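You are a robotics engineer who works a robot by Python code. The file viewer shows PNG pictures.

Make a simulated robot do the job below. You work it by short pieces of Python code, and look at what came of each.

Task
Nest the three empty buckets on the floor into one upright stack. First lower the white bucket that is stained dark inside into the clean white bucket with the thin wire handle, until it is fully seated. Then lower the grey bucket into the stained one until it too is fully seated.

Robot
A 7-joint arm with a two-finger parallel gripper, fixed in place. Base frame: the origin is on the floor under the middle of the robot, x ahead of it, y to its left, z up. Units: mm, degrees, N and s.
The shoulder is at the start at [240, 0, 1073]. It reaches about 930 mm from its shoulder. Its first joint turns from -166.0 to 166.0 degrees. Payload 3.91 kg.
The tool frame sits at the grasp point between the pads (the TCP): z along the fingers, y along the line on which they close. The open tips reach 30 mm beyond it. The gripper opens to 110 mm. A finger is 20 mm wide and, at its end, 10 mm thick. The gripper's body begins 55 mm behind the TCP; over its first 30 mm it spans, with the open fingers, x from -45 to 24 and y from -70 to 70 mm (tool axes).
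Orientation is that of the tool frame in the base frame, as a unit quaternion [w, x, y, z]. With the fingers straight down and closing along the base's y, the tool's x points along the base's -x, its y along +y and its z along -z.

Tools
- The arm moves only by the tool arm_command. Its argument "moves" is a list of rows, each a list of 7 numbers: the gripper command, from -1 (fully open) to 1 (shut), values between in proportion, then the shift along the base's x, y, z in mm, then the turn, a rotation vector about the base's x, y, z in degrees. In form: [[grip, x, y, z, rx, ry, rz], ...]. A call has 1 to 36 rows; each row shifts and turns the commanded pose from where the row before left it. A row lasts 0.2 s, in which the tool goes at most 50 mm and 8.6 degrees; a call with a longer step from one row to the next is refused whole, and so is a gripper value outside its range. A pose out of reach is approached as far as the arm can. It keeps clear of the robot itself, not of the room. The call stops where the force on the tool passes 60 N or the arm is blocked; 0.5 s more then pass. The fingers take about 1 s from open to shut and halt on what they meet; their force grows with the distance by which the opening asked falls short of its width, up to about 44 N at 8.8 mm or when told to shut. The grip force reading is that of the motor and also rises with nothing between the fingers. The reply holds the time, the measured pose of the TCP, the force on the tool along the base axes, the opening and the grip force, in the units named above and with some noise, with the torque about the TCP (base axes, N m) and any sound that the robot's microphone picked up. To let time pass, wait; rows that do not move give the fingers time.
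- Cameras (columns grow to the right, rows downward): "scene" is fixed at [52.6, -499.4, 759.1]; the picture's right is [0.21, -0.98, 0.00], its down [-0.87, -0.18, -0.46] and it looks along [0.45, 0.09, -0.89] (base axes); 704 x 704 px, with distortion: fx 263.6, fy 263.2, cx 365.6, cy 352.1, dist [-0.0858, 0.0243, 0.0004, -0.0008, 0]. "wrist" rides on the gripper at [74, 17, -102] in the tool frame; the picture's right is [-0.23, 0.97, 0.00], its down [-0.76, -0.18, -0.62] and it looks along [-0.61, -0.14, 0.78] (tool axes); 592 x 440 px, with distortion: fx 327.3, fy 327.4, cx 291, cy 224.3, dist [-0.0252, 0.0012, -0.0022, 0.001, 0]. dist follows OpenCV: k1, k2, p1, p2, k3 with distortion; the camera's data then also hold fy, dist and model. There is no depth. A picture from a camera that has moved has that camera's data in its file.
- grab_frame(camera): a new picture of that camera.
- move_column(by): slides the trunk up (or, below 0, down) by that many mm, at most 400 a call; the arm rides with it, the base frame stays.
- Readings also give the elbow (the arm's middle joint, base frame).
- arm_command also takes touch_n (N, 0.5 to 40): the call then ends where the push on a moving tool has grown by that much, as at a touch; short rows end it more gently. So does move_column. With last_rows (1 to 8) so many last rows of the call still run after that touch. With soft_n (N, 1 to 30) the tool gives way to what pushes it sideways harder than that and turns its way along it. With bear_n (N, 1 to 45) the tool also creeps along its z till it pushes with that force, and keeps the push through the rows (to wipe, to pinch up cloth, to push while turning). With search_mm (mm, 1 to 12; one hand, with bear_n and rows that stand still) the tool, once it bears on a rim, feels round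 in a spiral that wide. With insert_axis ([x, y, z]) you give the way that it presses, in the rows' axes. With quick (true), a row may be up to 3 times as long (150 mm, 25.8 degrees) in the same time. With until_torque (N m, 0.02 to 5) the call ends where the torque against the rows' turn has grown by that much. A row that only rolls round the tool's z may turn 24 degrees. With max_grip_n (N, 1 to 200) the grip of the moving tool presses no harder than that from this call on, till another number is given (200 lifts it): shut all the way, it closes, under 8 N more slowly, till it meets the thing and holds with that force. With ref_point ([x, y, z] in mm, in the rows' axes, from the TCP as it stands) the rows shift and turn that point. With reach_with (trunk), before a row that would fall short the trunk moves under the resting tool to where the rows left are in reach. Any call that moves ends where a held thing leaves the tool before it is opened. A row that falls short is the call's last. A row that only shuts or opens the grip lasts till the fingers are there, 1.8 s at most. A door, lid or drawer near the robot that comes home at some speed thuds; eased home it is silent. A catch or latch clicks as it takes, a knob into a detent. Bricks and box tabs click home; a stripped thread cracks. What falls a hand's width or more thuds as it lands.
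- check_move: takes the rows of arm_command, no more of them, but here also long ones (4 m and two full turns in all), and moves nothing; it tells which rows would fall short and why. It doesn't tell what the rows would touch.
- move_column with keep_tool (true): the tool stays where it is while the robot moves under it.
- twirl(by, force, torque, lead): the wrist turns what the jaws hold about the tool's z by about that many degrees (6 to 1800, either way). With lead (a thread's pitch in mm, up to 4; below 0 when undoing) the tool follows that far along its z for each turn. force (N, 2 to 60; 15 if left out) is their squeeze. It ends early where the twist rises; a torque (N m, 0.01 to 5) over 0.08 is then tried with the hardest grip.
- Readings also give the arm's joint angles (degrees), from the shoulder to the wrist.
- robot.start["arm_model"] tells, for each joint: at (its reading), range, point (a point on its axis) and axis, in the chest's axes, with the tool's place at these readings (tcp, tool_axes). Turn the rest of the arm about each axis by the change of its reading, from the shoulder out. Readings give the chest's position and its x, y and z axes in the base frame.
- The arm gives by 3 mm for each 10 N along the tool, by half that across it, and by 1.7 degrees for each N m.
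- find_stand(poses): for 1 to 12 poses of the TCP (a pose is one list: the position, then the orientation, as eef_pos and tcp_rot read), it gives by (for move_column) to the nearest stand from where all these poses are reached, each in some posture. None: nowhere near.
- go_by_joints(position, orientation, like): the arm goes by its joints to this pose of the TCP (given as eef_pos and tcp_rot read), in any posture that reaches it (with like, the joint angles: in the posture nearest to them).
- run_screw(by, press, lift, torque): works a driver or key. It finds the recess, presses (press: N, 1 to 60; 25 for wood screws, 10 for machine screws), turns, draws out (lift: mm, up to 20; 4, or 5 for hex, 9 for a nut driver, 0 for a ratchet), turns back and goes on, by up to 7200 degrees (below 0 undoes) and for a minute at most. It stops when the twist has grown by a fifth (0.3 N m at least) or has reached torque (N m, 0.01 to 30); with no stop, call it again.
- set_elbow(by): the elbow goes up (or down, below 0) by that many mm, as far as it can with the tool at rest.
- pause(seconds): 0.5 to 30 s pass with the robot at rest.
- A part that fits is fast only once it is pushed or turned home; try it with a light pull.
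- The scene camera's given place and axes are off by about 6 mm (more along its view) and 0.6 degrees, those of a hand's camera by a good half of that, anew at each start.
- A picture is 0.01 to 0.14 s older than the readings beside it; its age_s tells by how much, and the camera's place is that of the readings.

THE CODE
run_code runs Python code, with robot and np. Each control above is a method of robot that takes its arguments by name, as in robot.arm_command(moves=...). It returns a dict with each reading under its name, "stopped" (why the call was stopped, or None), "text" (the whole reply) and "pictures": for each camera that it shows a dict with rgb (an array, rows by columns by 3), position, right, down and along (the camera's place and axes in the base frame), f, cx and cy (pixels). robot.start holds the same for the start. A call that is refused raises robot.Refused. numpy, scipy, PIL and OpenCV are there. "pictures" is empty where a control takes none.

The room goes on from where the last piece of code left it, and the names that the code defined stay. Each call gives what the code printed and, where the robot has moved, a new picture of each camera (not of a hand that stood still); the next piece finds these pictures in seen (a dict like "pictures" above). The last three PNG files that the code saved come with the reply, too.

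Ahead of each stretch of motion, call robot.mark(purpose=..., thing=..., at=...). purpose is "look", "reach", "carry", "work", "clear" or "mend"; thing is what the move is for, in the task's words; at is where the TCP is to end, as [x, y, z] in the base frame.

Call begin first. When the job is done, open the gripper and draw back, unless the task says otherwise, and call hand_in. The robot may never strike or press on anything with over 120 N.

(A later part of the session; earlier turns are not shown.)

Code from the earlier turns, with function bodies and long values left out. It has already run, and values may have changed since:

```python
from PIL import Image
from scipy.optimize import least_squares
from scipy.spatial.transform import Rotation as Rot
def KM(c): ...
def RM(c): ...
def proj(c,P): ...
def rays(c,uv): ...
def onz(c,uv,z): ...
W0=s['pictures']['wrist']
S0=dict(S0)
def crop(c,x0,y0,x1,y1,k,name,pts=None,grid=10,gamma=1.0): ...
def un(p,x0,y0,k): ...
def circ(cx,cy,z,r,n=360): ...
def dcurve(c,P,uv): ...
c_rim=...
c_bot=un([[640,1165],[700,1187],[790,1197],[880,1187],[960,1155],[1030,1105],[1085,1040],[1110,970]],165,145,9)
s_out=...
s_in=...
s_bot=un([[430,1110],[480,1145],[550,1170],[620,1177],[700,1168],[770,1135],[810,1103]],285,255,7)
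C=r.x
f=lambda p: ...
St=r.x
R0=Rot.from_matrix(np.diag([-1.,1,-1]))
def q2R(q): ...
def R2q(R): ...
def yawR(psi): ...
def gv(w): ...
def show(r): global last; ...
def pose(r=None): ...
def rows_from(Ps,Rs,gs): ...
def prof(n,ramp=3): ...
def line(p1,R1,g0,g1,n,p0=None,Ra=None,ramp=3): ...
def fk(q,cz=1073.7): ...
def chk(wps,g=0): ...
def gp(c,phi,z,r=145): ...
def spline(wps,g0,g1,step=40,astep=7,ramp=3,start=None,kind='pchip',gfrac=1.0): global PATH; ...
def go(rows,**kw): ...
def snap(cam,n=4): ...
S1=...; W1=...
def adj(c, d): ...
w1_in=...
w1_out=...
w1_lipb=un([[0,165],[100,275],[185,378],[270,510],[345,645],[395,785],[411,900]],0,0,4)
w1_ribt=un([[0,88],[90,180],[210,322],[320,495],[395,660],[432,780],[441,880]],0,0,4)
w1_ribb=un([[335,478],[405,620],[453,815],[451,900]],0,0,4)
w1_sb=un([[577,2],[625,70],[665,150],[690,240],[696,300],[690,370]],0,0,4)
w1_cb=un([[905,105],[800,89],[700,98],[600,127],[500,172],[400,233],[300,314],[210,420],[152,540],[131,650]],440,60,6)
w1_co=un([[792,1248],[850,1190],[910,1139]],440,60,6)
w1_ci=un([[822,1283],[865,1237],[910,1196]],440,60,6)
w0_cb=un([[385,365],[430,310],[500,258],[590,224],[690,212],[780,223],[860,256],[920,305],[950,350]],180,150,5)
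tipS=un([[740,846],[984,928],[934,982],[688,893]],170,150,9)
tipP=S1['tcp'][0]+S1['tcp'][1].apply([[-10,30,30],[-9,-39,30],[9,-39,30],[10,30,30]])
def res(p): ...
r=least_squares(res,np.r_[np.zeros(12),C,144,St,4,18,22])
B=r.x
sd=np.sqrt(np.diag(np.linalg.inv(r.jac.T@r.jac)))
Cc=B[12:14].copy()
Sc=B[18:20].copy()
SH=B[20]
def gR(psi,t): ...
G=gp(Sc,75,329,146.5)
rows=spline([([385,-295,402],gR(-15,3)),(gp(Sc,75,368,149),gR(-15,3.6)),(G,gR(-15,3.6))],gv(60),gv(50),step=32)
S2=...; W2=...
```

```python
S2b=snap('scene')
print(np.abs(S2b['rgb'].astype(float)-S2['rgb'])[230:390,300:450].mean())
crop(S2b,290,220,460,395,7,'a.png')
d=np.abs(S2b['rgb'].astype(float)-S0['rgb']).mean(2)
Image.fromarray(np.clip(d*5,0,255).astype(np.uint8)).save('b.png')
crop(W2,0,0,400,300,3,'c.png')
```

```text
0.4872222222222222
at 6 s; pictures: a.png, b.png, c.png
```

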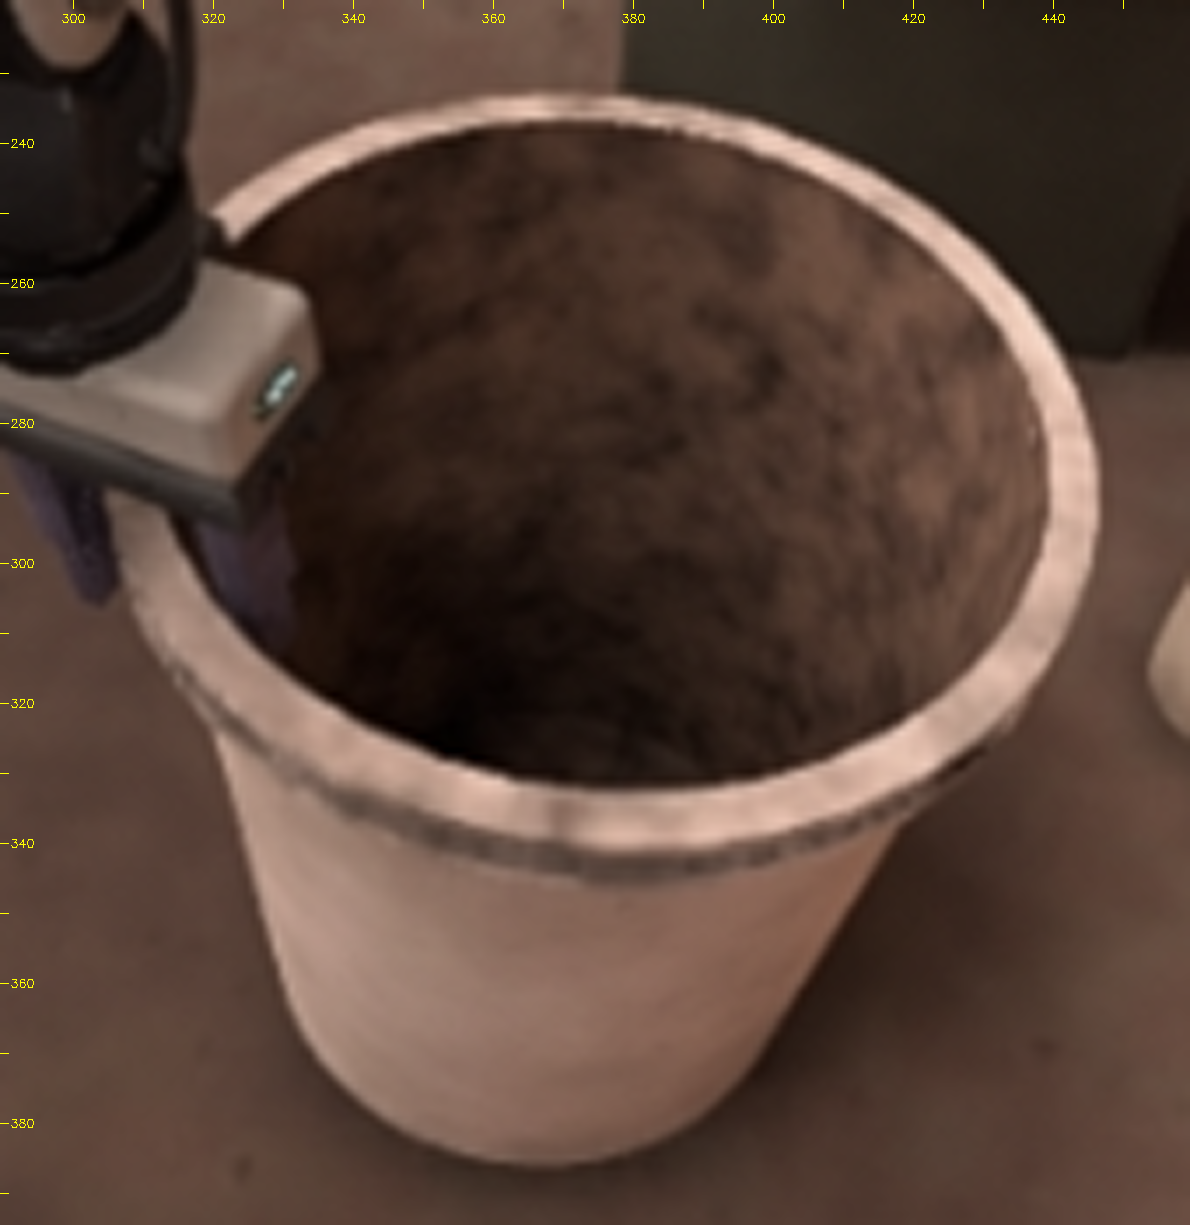

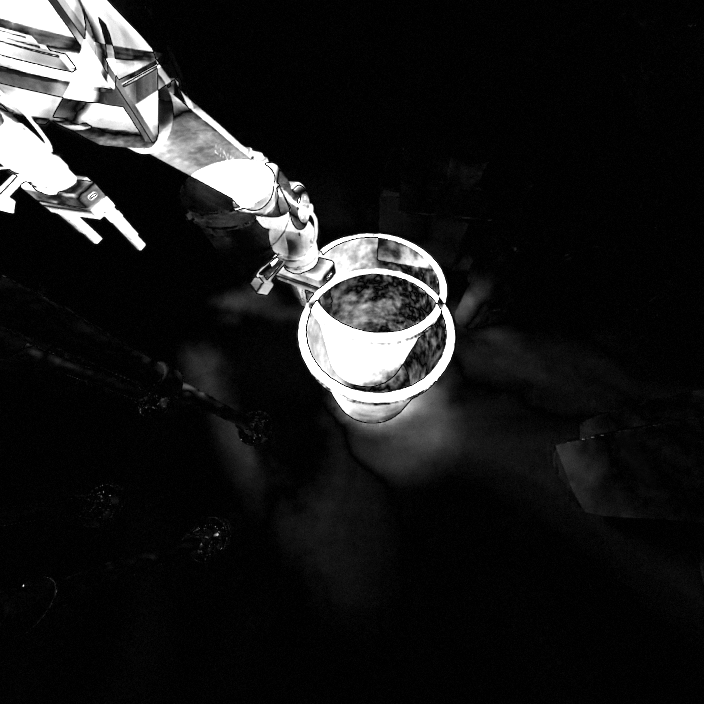

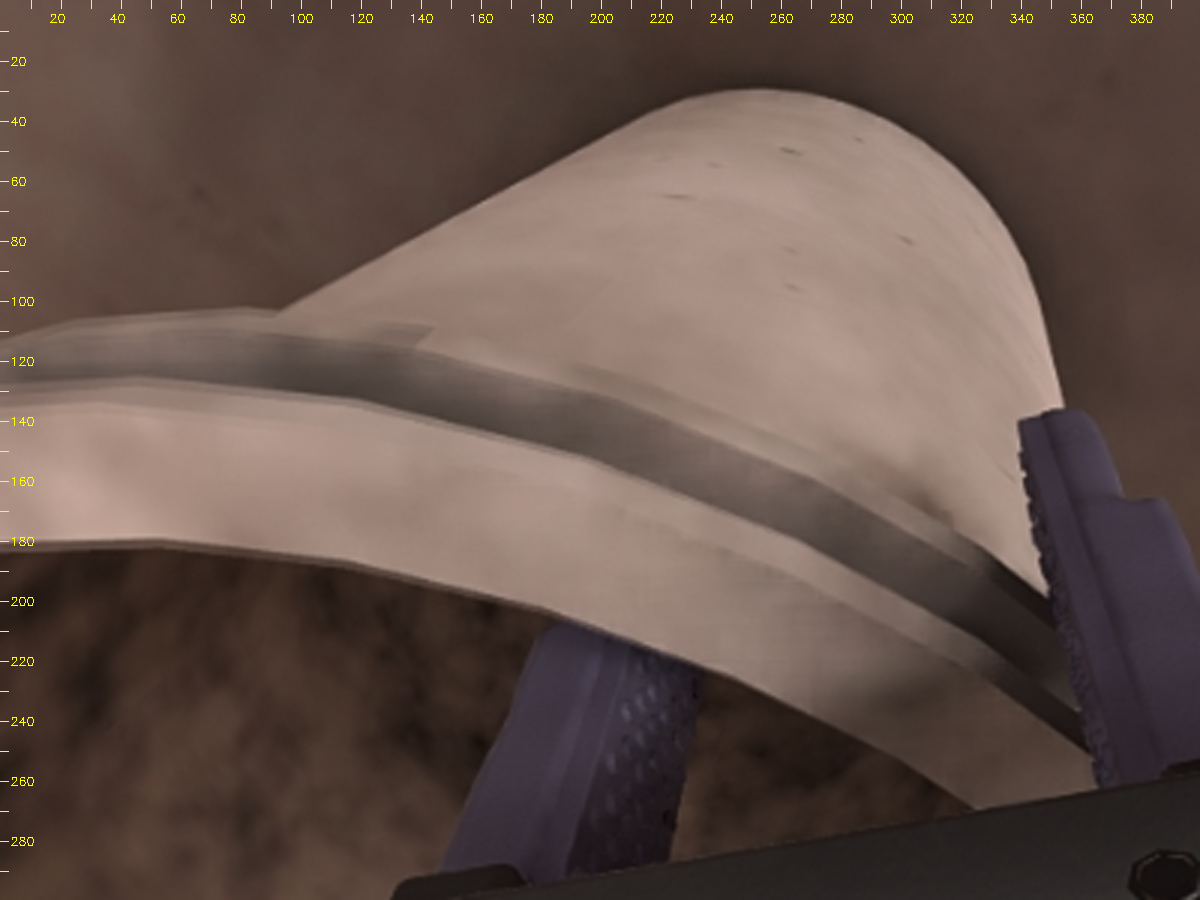

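```python
s2_out=un([[225,208],[320,145],[440,106],[570,93],[720,107],[860,163],[980,252],[1065,365],[1100,500],[1075,625],[1000,722],[880,797],[750,837],[620,850],[480,833]],290,220,7)
s2_in=un([[245,236],[330,175],[440,134],[570,121],[720,139],[850,197],[960,283],[1028,385],[1050,490],[1025,602],[950,695],[850,750],[750,779],[620,788],[480,772],[350,722],[250,647],[190,562]],290,220,7)
s2_bot=un([[320,1060],[380,1119],[460,1155],[540,1166],[620,1157],[700,1120],[750,1070]],290,220,7)
w2_in=un([[5,542],[160,539],[350,561],[545,607],[730,678],[880,752],[975,805]],0,0,3)
w2_lipb=un([[5,382],[135,376],[360,399],[590,460],[805,548],[985,650],[1075,708]],0,0,3)
w2_out=un([[100,402],[340,426],[800,580],[990,682],[1080,745]],0,0,3)
w2_bot=un([[680,101],[720,92],[770,88],[830,98],[890,121],[950,163],[1000,218],[1025,265]],0,0,3)
def pc(p,z,r):  # p: x,y,z of foot centre, tilt rx, ry (deg)
    return Rot.from_rotvec(np.radians([p[3],p[4],0])).apply(circ(0,0,z,r))+p[:3]
def res2(p,pp):
    sc=adj(S0,p[:6]); w2=adj(W2,p[6:12]); t=p[18:27]
    return np.r_[dcurve(sc,pc(pp,t[2],t[3]),s2_out)/.5,dcurve(sc,pc(pp,t[2],t[5]),s2_in)/.5,dcurve(sc,pc(pp,0,t[4]),s2_bot)/.5,
      dcurve(w2,pc(pp,t[2],t[5]),w2_in)/1.5,dcurve(w2,pc(pp,t[2],t[3]),w2_out)/1.5,dcurve(w2,pc(pp,t[2]-t[6],t[3]),w2_lipb)/1.5,dcurve(w2,pc(pp,0,t[4]),w2_bot)/.7]
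r=least_squares(lambda pp:res2(B,pp),[440,-430,0,0,0]); print(r.x,np.sqrt((r.fun**2).mean())); pp=r.x
r=least_squares(lambda p:np.r_[res(p),res2(p,p[27:])],np.r_[B,pp]); B2=r.x
with np.printoptions(precision=2): print(B2[:12],B2[12:18],B2[18:27],B2[27:],np.sqrt((r.fun**2).mean()),sep='\n')
pp=B2[27:]; top=pc(pp,B2[20],1).mean(0); print('rim centre',top,'lowest',pc(pp,0,B2[22])[:,2].min())
p,R=pose(); print(np.degrees(np.arctan2(*(p-top)[1::-1])),np.linalg.norm((p-top)[:2]))
for y in (-25,25):
    for x in (-10,10):
        for z in (0,30):
            q=Rot.from_rotvec(np.radians([pp[3],pp[4],0])).inv().apply(p+R.apply([x,y,z])-pp[:3]); print(x,y,z,round(np.hypot(*q[:2]),1),round(q[2],1))
```

```text
[ 436.  -425.2    8.7    3.2    0.9] 1.9699860338790833
[  3.45   3.64 -10.32  -0.08  -0.18   0.52   4.23   4.06  -0.73  -0.36   0.35  -0.48]
[778.32 107.27 299.43 154.84 124.6  144.83]
[ 330.84 -467.25  328.04  155.6   121.05  139.05    6.34   18.66   24.46]
[ 435.1  -425.97    8.6     3.34    1.36]
0.9339707509373374
rim centre [ 442.9 -445.1  336. ] lowest 0.9899319877671218
121.4470606357078 143.3139381175722
-10 -25 0 118.8 315.4
-10 -25 30 115.9 285.6
10 -25 0 135.1 314.6
10 -25 30 132.3 284.8
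-10 25 0 154.5 309.9
-10 25 30 151.1 280.1
10 25 0 167.3 309.1
10 25 30 164.0 279.3
at 6 s; pictures: none, as the robot has not moved
```

```python
Sc=np.array([435.5,-425.5]); phi=110
G=gp(Sc,phi,329,146.5)
print(chk([(G,gR(20,3.6)),(G+[5,5,60],gR(20,3.6)),([450,-230,520],gR(45,3.6)),([540,-130,660],gR(70,3.6)),(gp(Cc,190,680),gR(100,3.6)),(gp(Cc,190,500),gR(100,3.6)),(gp(Cc,190,325),gR(100,3.6))])['text'])
robot.mark(purpose='mend',thing='white bucket that is stained dark inside',at=[float(x) for x in G])
rows=line(G,gR(phi-90,3.6),gv(50),gv(50),8,ramp=2.5)
if go(rows):
    W3=snap('wrist'); S3=snap('scene'); w=adj(W3,B2[6:12]); sc=adj(S3,B2[:6])
    crop(W3,0,0,592,440,2,'a.png',[proj(w,circ(*Sc,SH,B2[21])),proj(w,circ(*Sc,SH,B2[23])),proj(w,circ(*Sc,0,B2[22]))],grid=20)
    crop(S3,270,220,460,395,7,'b.png',[proj(sc,circ(*Sc,SH,B2[21])),proj(sc,circ(*Sc,SH,B2[23])),proj(sc,circ(*Sc,0,B2[22]))])
```

```text
every row is in reach
t: 8.5
eef_pos: [387.7, -286.9, 329.7]
tcp_rot: [0.006, -0.173, 0.984, -0.033]
ft_force: [-0.1, 0.6, 0.3]
torque: [0.02, 0.02, 0.01]
grip_width: 49.7
finger_force: 0.0
joint angles: [-75.4, -54.5, 34.3, 72.9, 45.5, -34.9, -6.9]
elbow: [188.6, -273.4, 838.1]
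joints allow a turn about the tool's z of: [20.0, -360.0]
trunk travel left (down, up): [-588.0, 94.0]
chest position: [140.2, -0.5, 1073.3]
chest axes: [[1.0, 0.0, 0.0], [0.0, 1.0, 0.0], [0.0, 0.0, 1.0]]
at 8 s; pictures: scene, wrist, a.png, b.png
```

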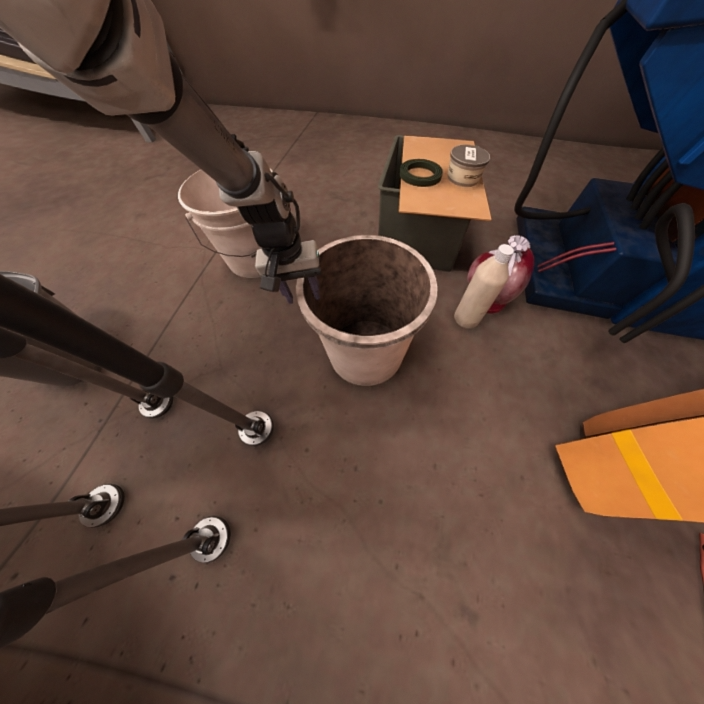

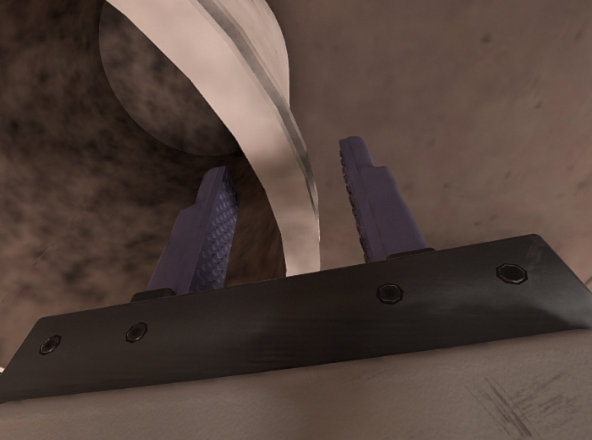

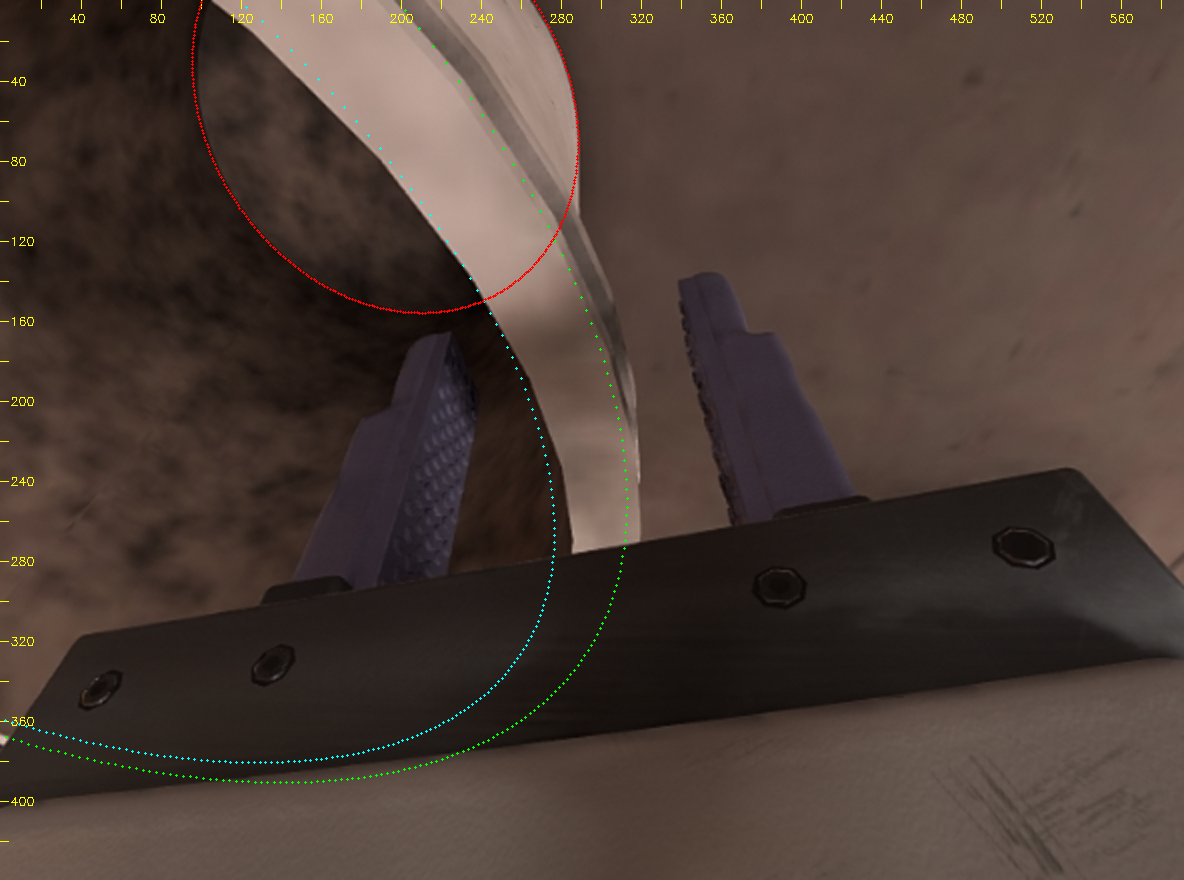

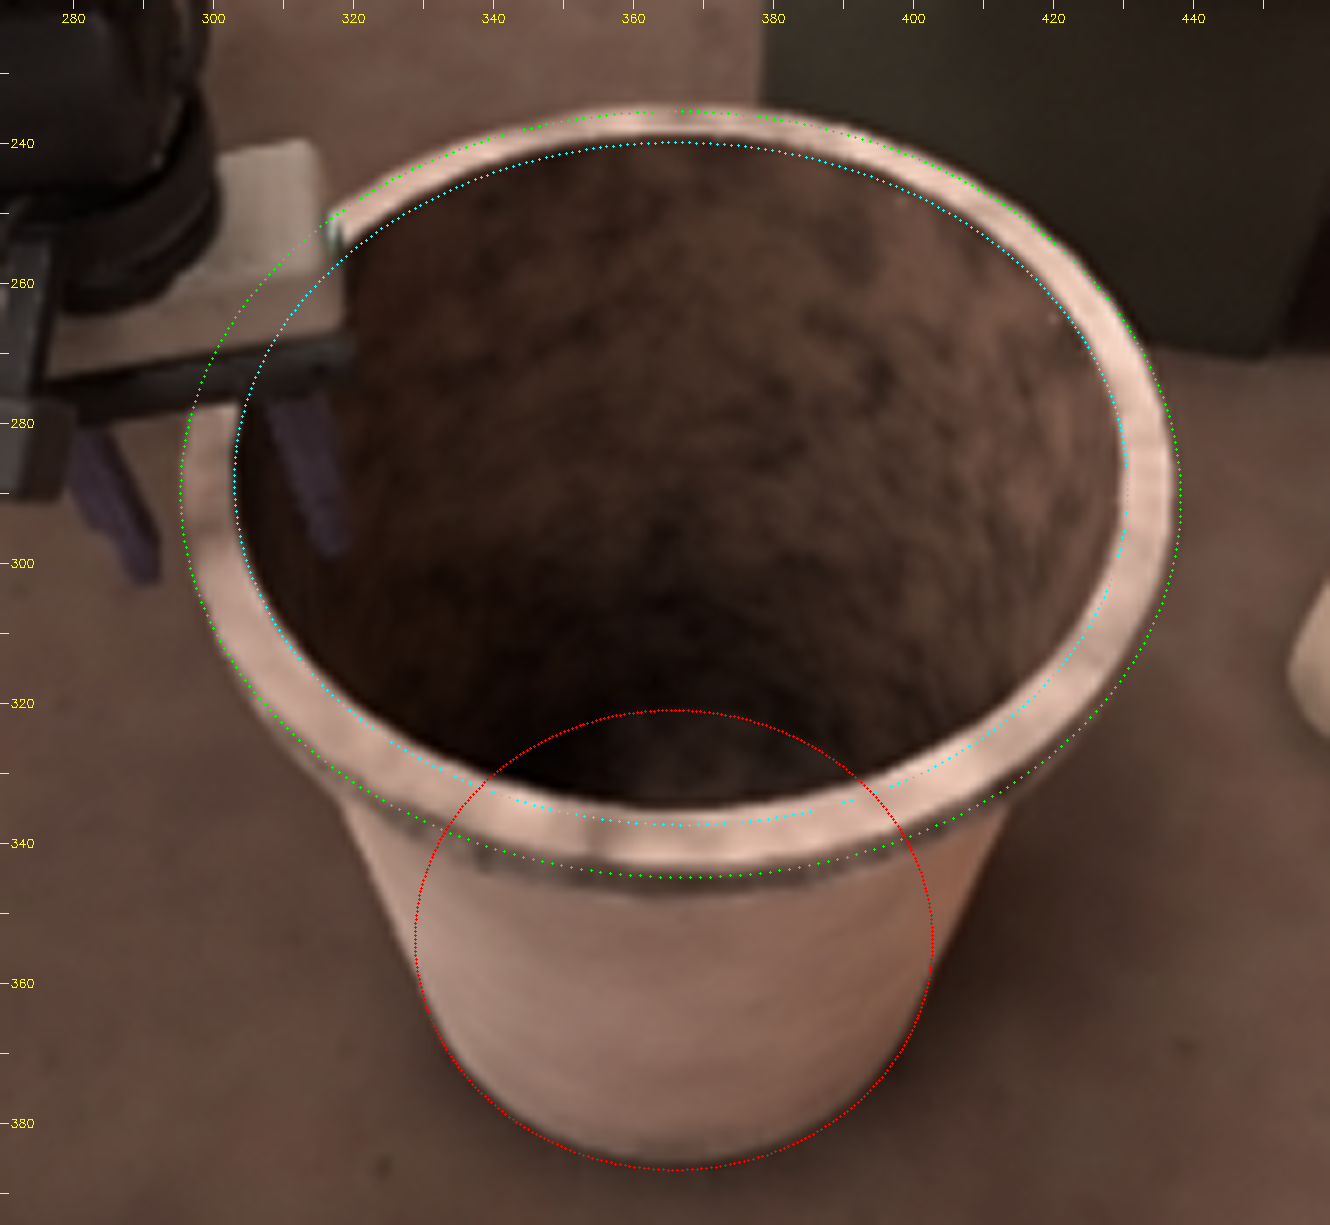

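```python
from scipy.ndimage import map_coordinates, gaussian_filter
def edges(c,P,sign=0,rng=4,minc=6,mask=None,sig=.7):
    g=gaussian_filter(c['rgb'].astype(float).mean(2),sig); q=proj(c,P)
    t=np.roll(q,-1,0)-np.roll(q,1,0); n=np.c_[t[:,1],-t[:,0]]; n/=np.linalg.norm(n,axis=1)[:,None]
    cen=P.mean(0); qo=proj(c,cen+(P-cen)*1.01); n*=np.sign(((qo-q)*n).sum(1))[:,None]
    sv=np.arange(-rng,rng+.01,.1); out=[]
    H,W=g.shape
    for i in range(len(q)):
        if not np.all(np.isfinite(n[i])) or not(2<q[i,0]<W-3 and 2<q[i,1]<H-3): continue
        if mask is not None and not mask(*q[i]): continue
        pts=q[i]+sv[:,None]*n[i]; v=map_coordinates(g,[pts[:,1],pts[:,0]],order=3,mode='nearest',prefilter=False); d=np.gradient(v,.1)
        d=np.abs(d) if sign==0 else d*sign; k=d.argmax()
        if d[k]>minc and 1<k<len(sv)-2: out.append(pts[k])
    return np.array(out).reshape(-1,2)
wm=lambda u,v: v<316-(u-40)*.168-6
w=adj(W3,B2[6:12]); sc=adj(S3,B2[:6])
w3_in=edges(w,circ(*Sc,SH,B2[23],180),+1,13,mask=wm)
w3_out=edges(w,circ(*Sc,SH,B2[21],180),-1,10,mask=lambda u,v:wm(u,v) and v>235)
s3_in=edges(sc,circ(*Sc,SH,B2[23],24),+1,3.5,mask=lambda u,v:u>322 or v>282)
s3_out=edges(sc,circ(*Sc,SH,B2[21],24),-1,3,mask=lambda u,v:u>322 or v>282)
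s3_bot=edges(sc,circ(*Sc,0,B2[22],24),-1,3,minc=3,mask=lambda u,v:v>366)
tipW=np.array([[411,124],[165,181],[351,136],[215.5,168.5],[339,140],[224,166]])
tipT=np.array([[10,55,30],[10,-55,30],[10,30,30],[10,-30,30],[10,24.9,30],[10,-24.9,30]])
p3,R3=W3['tcp']
for b in (np.zeros(12),B,B2): print((proj(adj(W3,b[6:12]),p3+R3.apply(tipT))-tipW).ravel())
def res3(p,c):
    sc=adj(S0,p[:6]); w3=adj(W3,p[6:12]); t=p[18:27]
    return np.r_[dcurve(sc,circ(*c,t[2],t[3]),s3_out)/.5,dcurve(sc,circ(*c,t[2],t[5]),s3_in)/.5,dcurve(sc,circ(*c,0,t[4]),s3_bot)/.5,dcurve(w3,circ(*c,t[2],t[5]),w3_in)/1.5,dcurve(w3,circ(*c,t[2],t[3]),w3_out)/1.5]
r=least_squares(lambda p:np.r_[res(p),res3(p,p[27:])],np.r_[B,Sc],loss='soft_l1'); B3=r.x
with np.printoptions(precision=2): print(B3[:12],B3[12:18],B3[18:27],B3[27:],np.sqrt((r.fun**2).mean()),sep='\n')
print(res3(B3,B3[27:]))
w=adj(W3,B3[6:12])
print('inner',R3.inv().apply(onz(w,w3_in,B3[20])-p3)); print('outer',R3.inv().apply(onz(w,w3_out,B3[20])-p3))
print('centre',R3.inv().apply(np.r_[B3[27:],B3[20]]-p3))
```

```text
[ 3.8  1.9  7.8 -2.8  4.2  2.7  7.6 -1.3  4.3  1.2  9.7 -1.1]
[ 1.6 -3.4  4.  -4.4  1.6 -1.8  4.1 -3.7  1.6 -3.   6.3 -3.6]
[-5.8 -6.1  1.4 -8.  -4.8 -4.6  0.4 -7.  -4.5 -6.   2.3 -7. ]
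[ 0.09 -0.64 -3.83  0.06 -0.1   0.26  3.49  1.25  2.45  0.17 -0.09 -0.63]
[783.49 109.7  296.32 154.26 125.09 143.58]
[ 332.93 -462.62  327.09  154.01  120.09  137.9     6.32   18.44   24.21]
[ 440.96 -419.69]
0.6598116695274062
[-0.4 -0.7 -1.7 -1.  -0.3 -1.2  1.3  1.2 -0.2  0.8  1.7  0.5  0.5 -0.  -0.7 -0.5 -0.9 -0.6 -0.2 -0.6 -0.6  0.  -0.1 -0.1  0.2  0.1  0.4 -0.1 -0.2
 -0.2 -0.7 -0.8 -0.2 -0.6 -0.5 -0.2 -0.   0.2  0.3  0.4  0.6  0.4  0.6  0.1 -0.1  0.3  0.1  0.1 -0.3 -0.2 -0.3 -0.5  0.7  0.3  0.2  0.3  0.6  0.2
 -0.1 -0.1  0.   0.3 -0.1 -0.4 -0.4  0.   0.1 -0.3 -0.5 -0.3  0.3 -0.  -0.3 -0.3 -0.1  0.6 -0.2 -0.4 -0.5]
inner [[-35.2  -7.8   3.2]
 [-30.3  -7.1   3.1]
 [-25.4  -6.3   3.1]
 [-20.5  -5.6   3. ]
 [-15.6  -4.9   3. ]
 [-10.8  -4.9   3. ]
 [ -6.   -5.    3. ]
 [ -1.2  -5.    3. ]
 [  3.6  -5.1   3. ]
 [  8.4  -5.3   3. ]
 [ 13.1  -6.1   3. ]
 [ 17.7  -7.    3.1]
 [ 22.3  -7.8   3.1]
 [ 27.   -8.6   3.2]
 [ 31.6  -9.7   3.3]
 [ 36.  -11.2   3.4]
 [ 40.5 -12.8   3.5]
 [ 44.9 -14.3   3.6]
 [ 49.4 -15.8   3.7]
 [ 53.7 -17.9   3.8]
 [ 57.9 -20.1   3.9]
 [ 62.  -22.3   4.1]
 [ 66.2 -24.5   4.2]
 [ 70.3 -26.8   4.4]]
outer [[-34.6   8.1   2.1]
 [-29.1   9.    2. ]
 [-23.6   9.7   2. ]]
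centre [  -4.8 -142.5   12.2]
at 8 s; pictures: none, as the robot has not moved
```

```python
Sc=B3[27:].copy(); G=gp(Sc,111.5,328,146.3)
robot.mark(purpose='reach',thing='white bucket that is stained dark inside',at=[float(x) for x in G])
rows=line(G,gR(21.5,3.6),gv(50),gv(30),2,ramp=1)+[[1,0,0,0,0,0,0]]*3
if go(rows):
    W4=snap('wrist'); S4=snap('scene')
```

```text
t: 10.4
eef_pos: [386.6, -285.4, 327.4]
tcp_rot: [0.006, -0.186, 0.982, -0.03]
ft_force: [0.8, -1.6, -0.6]
mean force: [1.52, -2.88, 0.46]
torque: [0.05, 0.06, 0.05]
grip_width: 17.5
finger_force: 44.1
joint angles: [-76.8, -54.8, 33.2, 72.2, 46.7, -33.5, -7.7]
elbow: [193.9, -277.2, 842.3]
joints allow a turn about the tool's z of: [20.0, -360.0]
trunk travel left (down, up): [-588.0, 94.0]
chest position: [140.2, -0.5, 1074.0]
chest axes: [[1.0, 0.0, 0.0], [0.0, 1.0, 0.0], [0.0, 0.0, 1.0]]
at 10 s; pictures: scene, wrist
```

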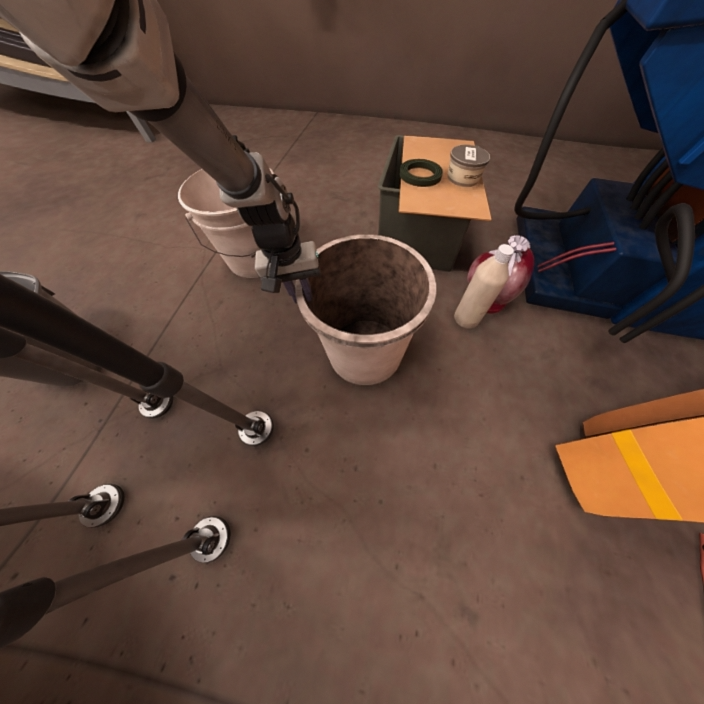

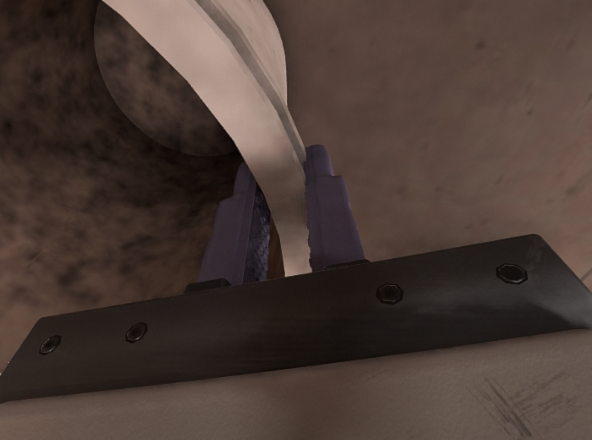

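```python
Cc=np.array([782.5,109])
robot.mark(purpose='carry',thing='white bucket that is stained dark inside',at=[float(x) for x in gp(Cc,190,333,146.3)])
p,R=pose()
rows=line(p+[4,6,65],gR(22,4.5),1,1,6,ramp=2.5)
if go(rows):
    W5=snap('wrist'); S5=snap('scene')
    crop(S5,270,190,470,390,6,'b.png')
```

```text
t: 12.1
eef_pos: [389.9, -276.6, 391.4]
tcp_rot: [0.002, -0.188, 0.982, -0.035]
ft_force: [-0.8, 0.1, -8.2]
torque: [0.69, 0.36, -0.11]
grip_width: 17.9
finger_force: 43.7
joint angles: [-64.6, -57.8, 38.2, 89.0, 39.7, -47.3, -10.3]
elbow: [134.3, -270.2, 858.1]
joints allow a turn about the tool's z of: [0.0, -180.0]
trunk travel left (down, up): [-588.0, 94.0]
chest position: [140.6, -0.8, 1073.4]
chest axes: [[1.0, 0.0, -0.0005], [0.0, 1.0, 0.0004], [0.0005, -0.0004, 1.0]]
at 12 s; pictures: scene, wrist, b.png
```

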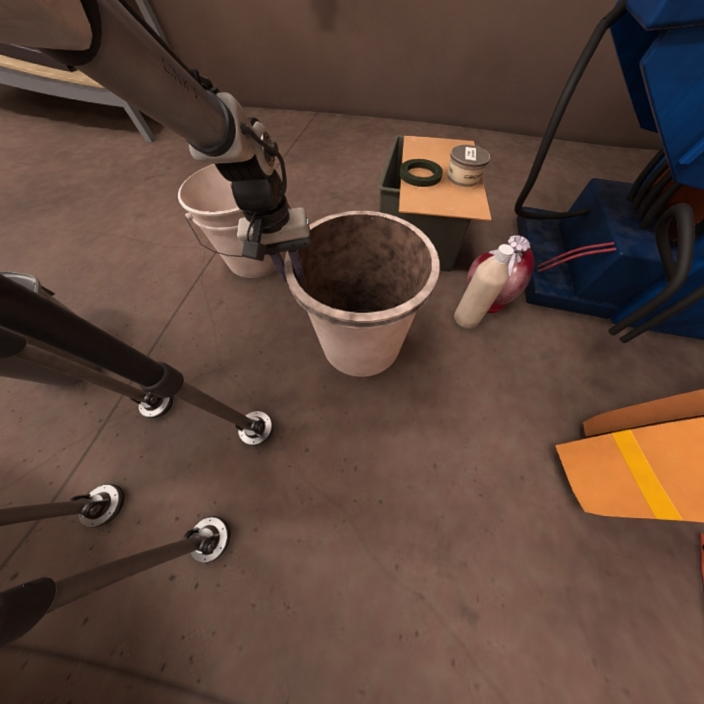

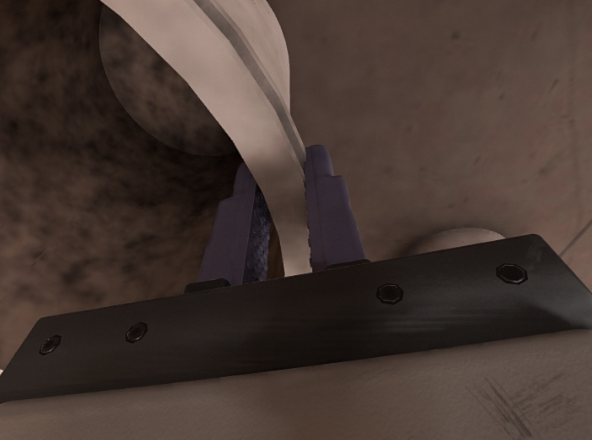

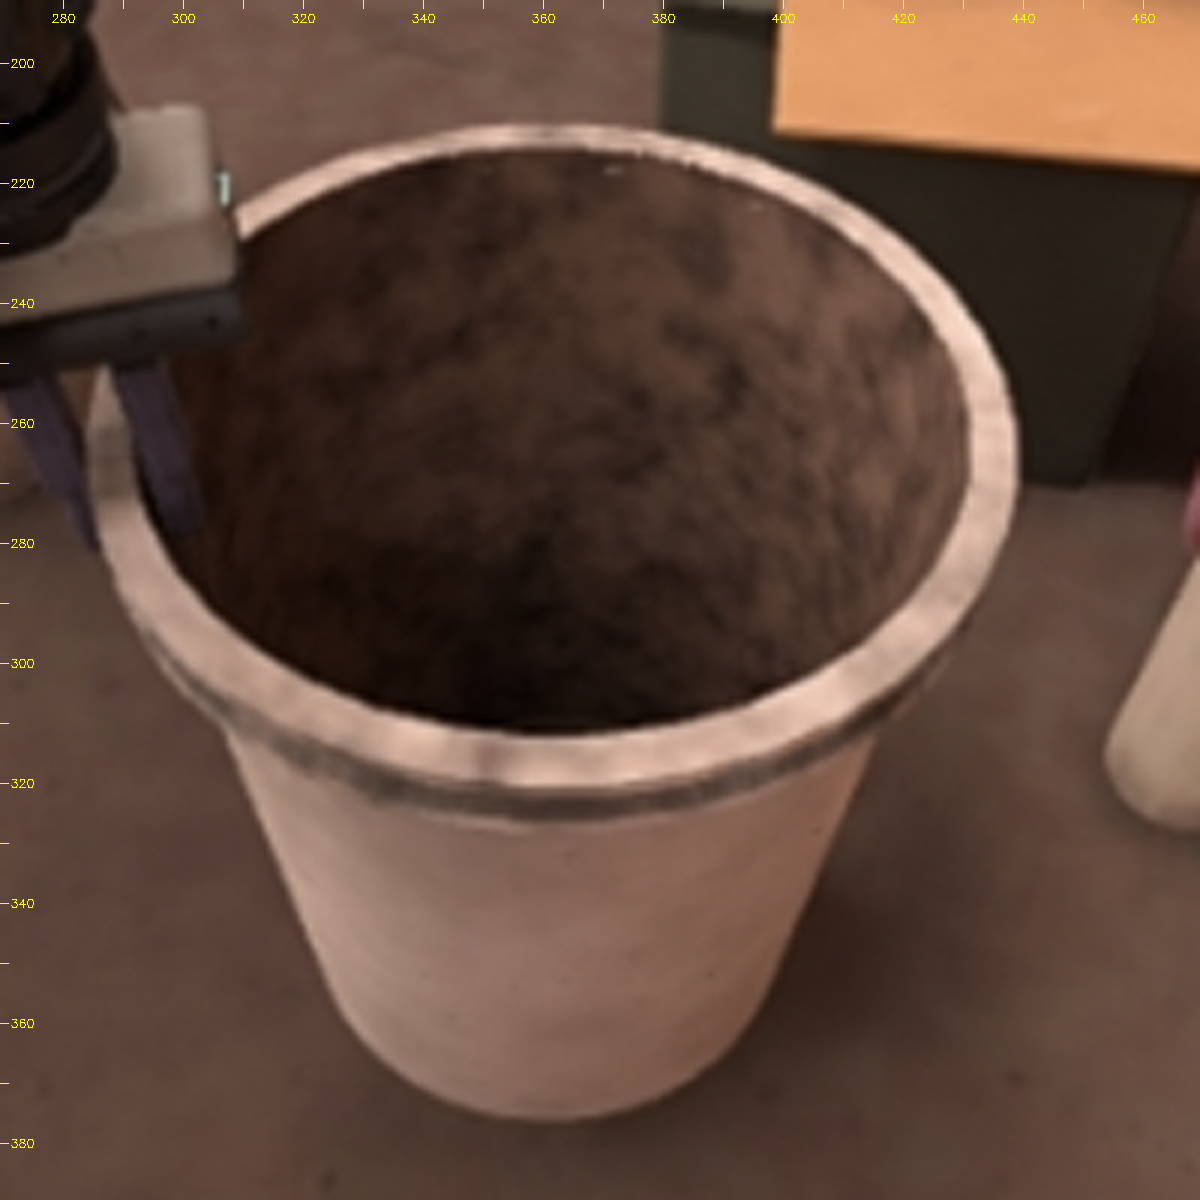

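```python
def wc(p,R,z,r,n=360): return R.apply(circ(0,0,z,r,n))+p
T=B3[18:27]
s5_out=un([[300,168],[420,133],[550,122],[700,139],[830,195],[940,283],[1005,390],[1017,480],[985,580],[900,680],[790,745],[670,778],[550,786],[420,773],[280,722],[170,640]],270,190,6)
s5_in=un([[300,205],[420,160],[550,148],[700,168],[820,225],[915,305],[965,400],[968,480],[935,570],[860,645],[770,695],[660,727],[550,735],[420,720],[300,675],[200,600]],270,190,6)
s5_bot=un([[365,1030],[420,1083],[480,1110],[555,1121],[630,1111],[690,1082],[735,1040]],270,190,6)
sc=adj(S0,B3[:6])
r=least_squares(lambda pp:np.r_[dcurve(sc,pc(pp,T[2],T[3]),s5_out),dcurve(sc,pc(pp,T[2],T[5]),s5_in),dcurve(sc,pc(pp,0,T[4]),s5_bot)],[443,-412,64,0,0]); pp=r.x
print(pp,np.sqrt((r.fun**2).mean()))
p,R=pose(); print('tilt',(yawR(21.7).inv()*R).as_rotvec(degrees=True))
print('foot in tool',R.inv().apply(pp[:3]-p),'rim in tool',R.inv().apply(pc(pp,T[2],1).mean(0)-p))
print('at W3: foot',R3.inv().apply(np.r_[B3[27:],0]-p3))
footT=R.inv().apply(pp[:3]-p); rimT=R.inv().apply(pc(pp,T[2],1).mean(0)-p)
def report(footT):
    for y in PATH:
        Rr=Rot.from_euler('ZYX',y[3:],degrees=True)*R0; f=y[:3]+Rr.apply(footT)
        print(y,f,'to clean %.0f, to board %.0f'%(np.linalg.norm(f[:2]-Cc),np.linalg.norm(f[:2]-[745,-450])))
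rows=spline([([460,-200,520],gR(30,4)),([545,-80,665],gR(50,4)),(gp(Cc,185,675,146),gR(95,4))],1,1,step=36,astep=6)
print(len(rows),robot.check_move(moves=rows)['text']); report(footT)
```

```text
[ 443.2 -404.4   61.8    0.8    0.7] 0.44266163677827314
tilt [4.  0.5 0. ]
foot in tool [  -5.5 -115.2  338.4] rim in tool [  -4.6 -143.5   12.5]
at W3: foot [  -4.6 -120.6  338.5]
21 every row is in reach
[ 389.9 -276.6  391.4   21.7    0.5   -4. ] [ 443.2 -404.4   61.8] to clean 615, to board 305
[ 393.4 -273.2  398.    21.9    0.5   -4. ] [ 447.5 -400.7   68.4] to clean 610, to board 302
[ 401.9 -264.9  413.9   22.6    0.4   -4. ] [ 458.  -391.5   84.4] to clean 596, to board 293
[ 415.3 -251.   438.9   23.9    0.3   -4. ] [ 475.1 -376.   109.4] to clean 574, to board 280
[ 430.2 -234.9  466.3   25.7    0.1   -4. ] [ 494.5 -357.6  136.8] to clean 548, to board 267
[ 445.  -218.   493.3   27.7    0.    -4. ] [ 514.2 -338.1  163.7] to clean 521, to board 257
[ 459.8 -200.2  519.7   30.     0.    -4. ] [ 533.8 -317.5  190.2] to clean 494, to board 249
[ 473.8 -182.7  546.6   32.3   -0.    -4. ] [ 552.5 -296.8  217.1] to clean 466, to board 246
[ 486.9 -165.5  574.3   34.9   -0.    -4. ] [ 570.6 -276.   244.8] to clean 440, to board 246
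[ 499.8 -147.9  601.8   37.7   -0.    -4. ] [ 588.8 -254.2  272.3] to clean 412, to board 250
[ 513.1 -129.   628.1   40.9   -0.    -4. ] [ 608.  -230.1  298.6] to clean 381, to board 259
[ 527.8 -107.2  651.3   44.8   -0.    -4. ] [ 629.3 -201.6  321.8] to clean 346, to board 274
[544.9 -80.2 665.   50.   -0.   -4. ] [ 654.5 -165.1  335.5] to clean 303, to board 299
[561.6 -52.2 668.   55.8   0.   -4. ] [ 679.3 -125.5  338.5] to clean 256, to board 331
[576.1 -26.7 670.3  61.7   0.   -4. ] [700.7 -87.6 340.8] to clean 213, to board 365
[589.1  -2.9 672.   67.5   0.   -4. ] [719.2 -50.8 342.5] to clean 172, to board 400
[600.9  19.7 673.2  73.4   0.   -4. ] [735.2 -14.7 343.7] to clean 132, to board 435
[611.7  41.3 674.1  79.2   0.   -4. ] [748.8  20.7 344.6] to clean 94, to board 471
[621.7  62.1 674.7  85.1   0.   -4. ] [760.2  55.7 345.1] to clean 58, to board 506
[630.   80.4 674.9  90.3   0.   -4. ] [768.5  86.6 345.4] to clean 26, to board 537
[635.   91.7 675.   93.6   0.   -4. ] [773.  105.9 345.5] to clean 10, to board 557
[637.1  96.3 675.   95.    0.   -4. ] [774.6 113.8 345.5] to clean 9, to board 565
at 12 s; pictures: scene, wrist
```

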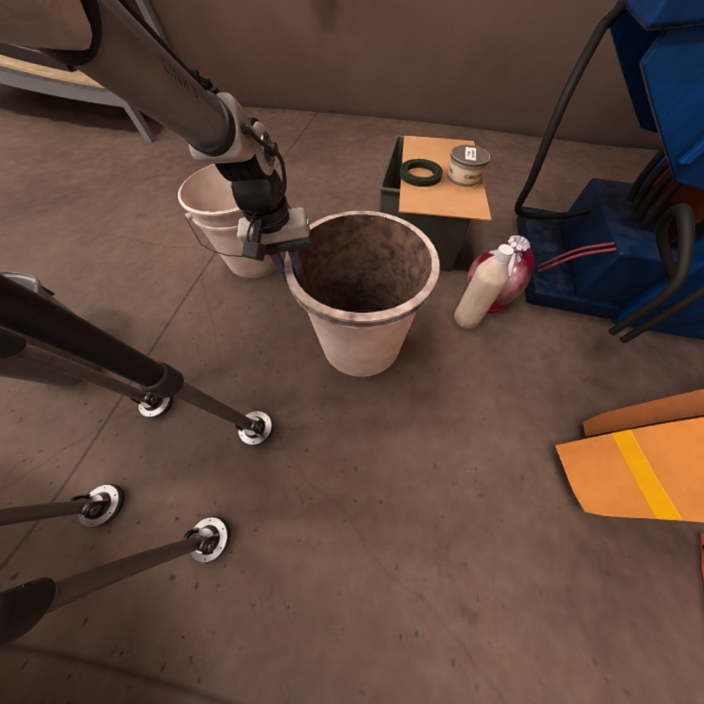

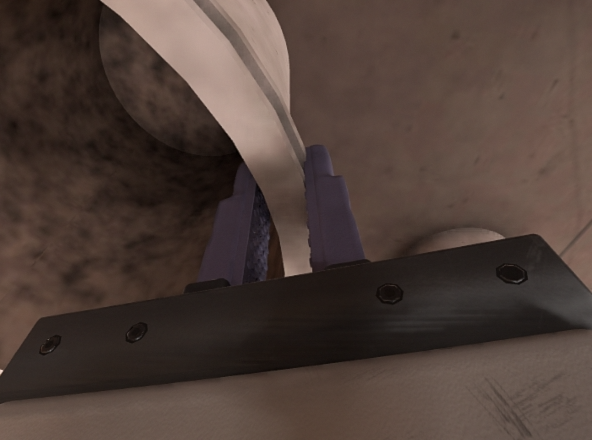

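```python
footT=np.array([-5,-117,338.4])
Rf=gR(97,4.7); pf=np.r_[Cc,335]-Rf.apply(footT); print(pf)
rows=spline([([460,-200,522],gR(30,4.4)),([545,-80,668],gR(51,4.7)),(pf,Rf)],1,1,step=34,astep=5.5,ramp=4)
if go(rows):
    W6=snap('wrist'); S6=snap('scene'); w=adj(W6,B3[6:12]); sc=adj(S6,B3[:6]); p,R=pose(); f=p+R.apply(footT); print(f)
    cs=[circ(*Cc,296.5,154.2),circ(*Cc,296.5,143.5),circ(*f,120)]
    crop(W6,0,0,592,440,2,'a.png',[proj(w,c) for c in cs],grid=20)
    crop(S6,110,40,330,290,5,'b.png',[proj(sc,c[::3]) for c in cs])
```

```text
[639.9  86.4 662.7]
t: 17.6
eef_pos: [640.1, 83.8, 661.6]
tcp_rot: [-0.031, 0.75, -0.66, 0.029]
ft_force: [0.3, 0.9, -8.1]
torque: [-0.21, 1.21, -0.02]
grip_width: 18.0
finger_force: 44.2
joint angles: [-121.9, -48.5, 79.7, 115.8, 44.6, -96.7, -40.0]
elbow: [412.2, -206.6, 830.8]
joints allow a turn about the tool's z of: [250.0, -140.0]
trunk travel left (down, up): [-588.0, 94.0]
chest position: [140.1, 1.5, 1072.2]
chest axes: [[1.0, 0.0, -0.0008], [0.0, 1.0, -0.0002], [0.0008, 0.0002, 1.0]]
[783.7 106.4 334.3]
at 18 s; pictures: scene, wrist, a.png, b.png
```

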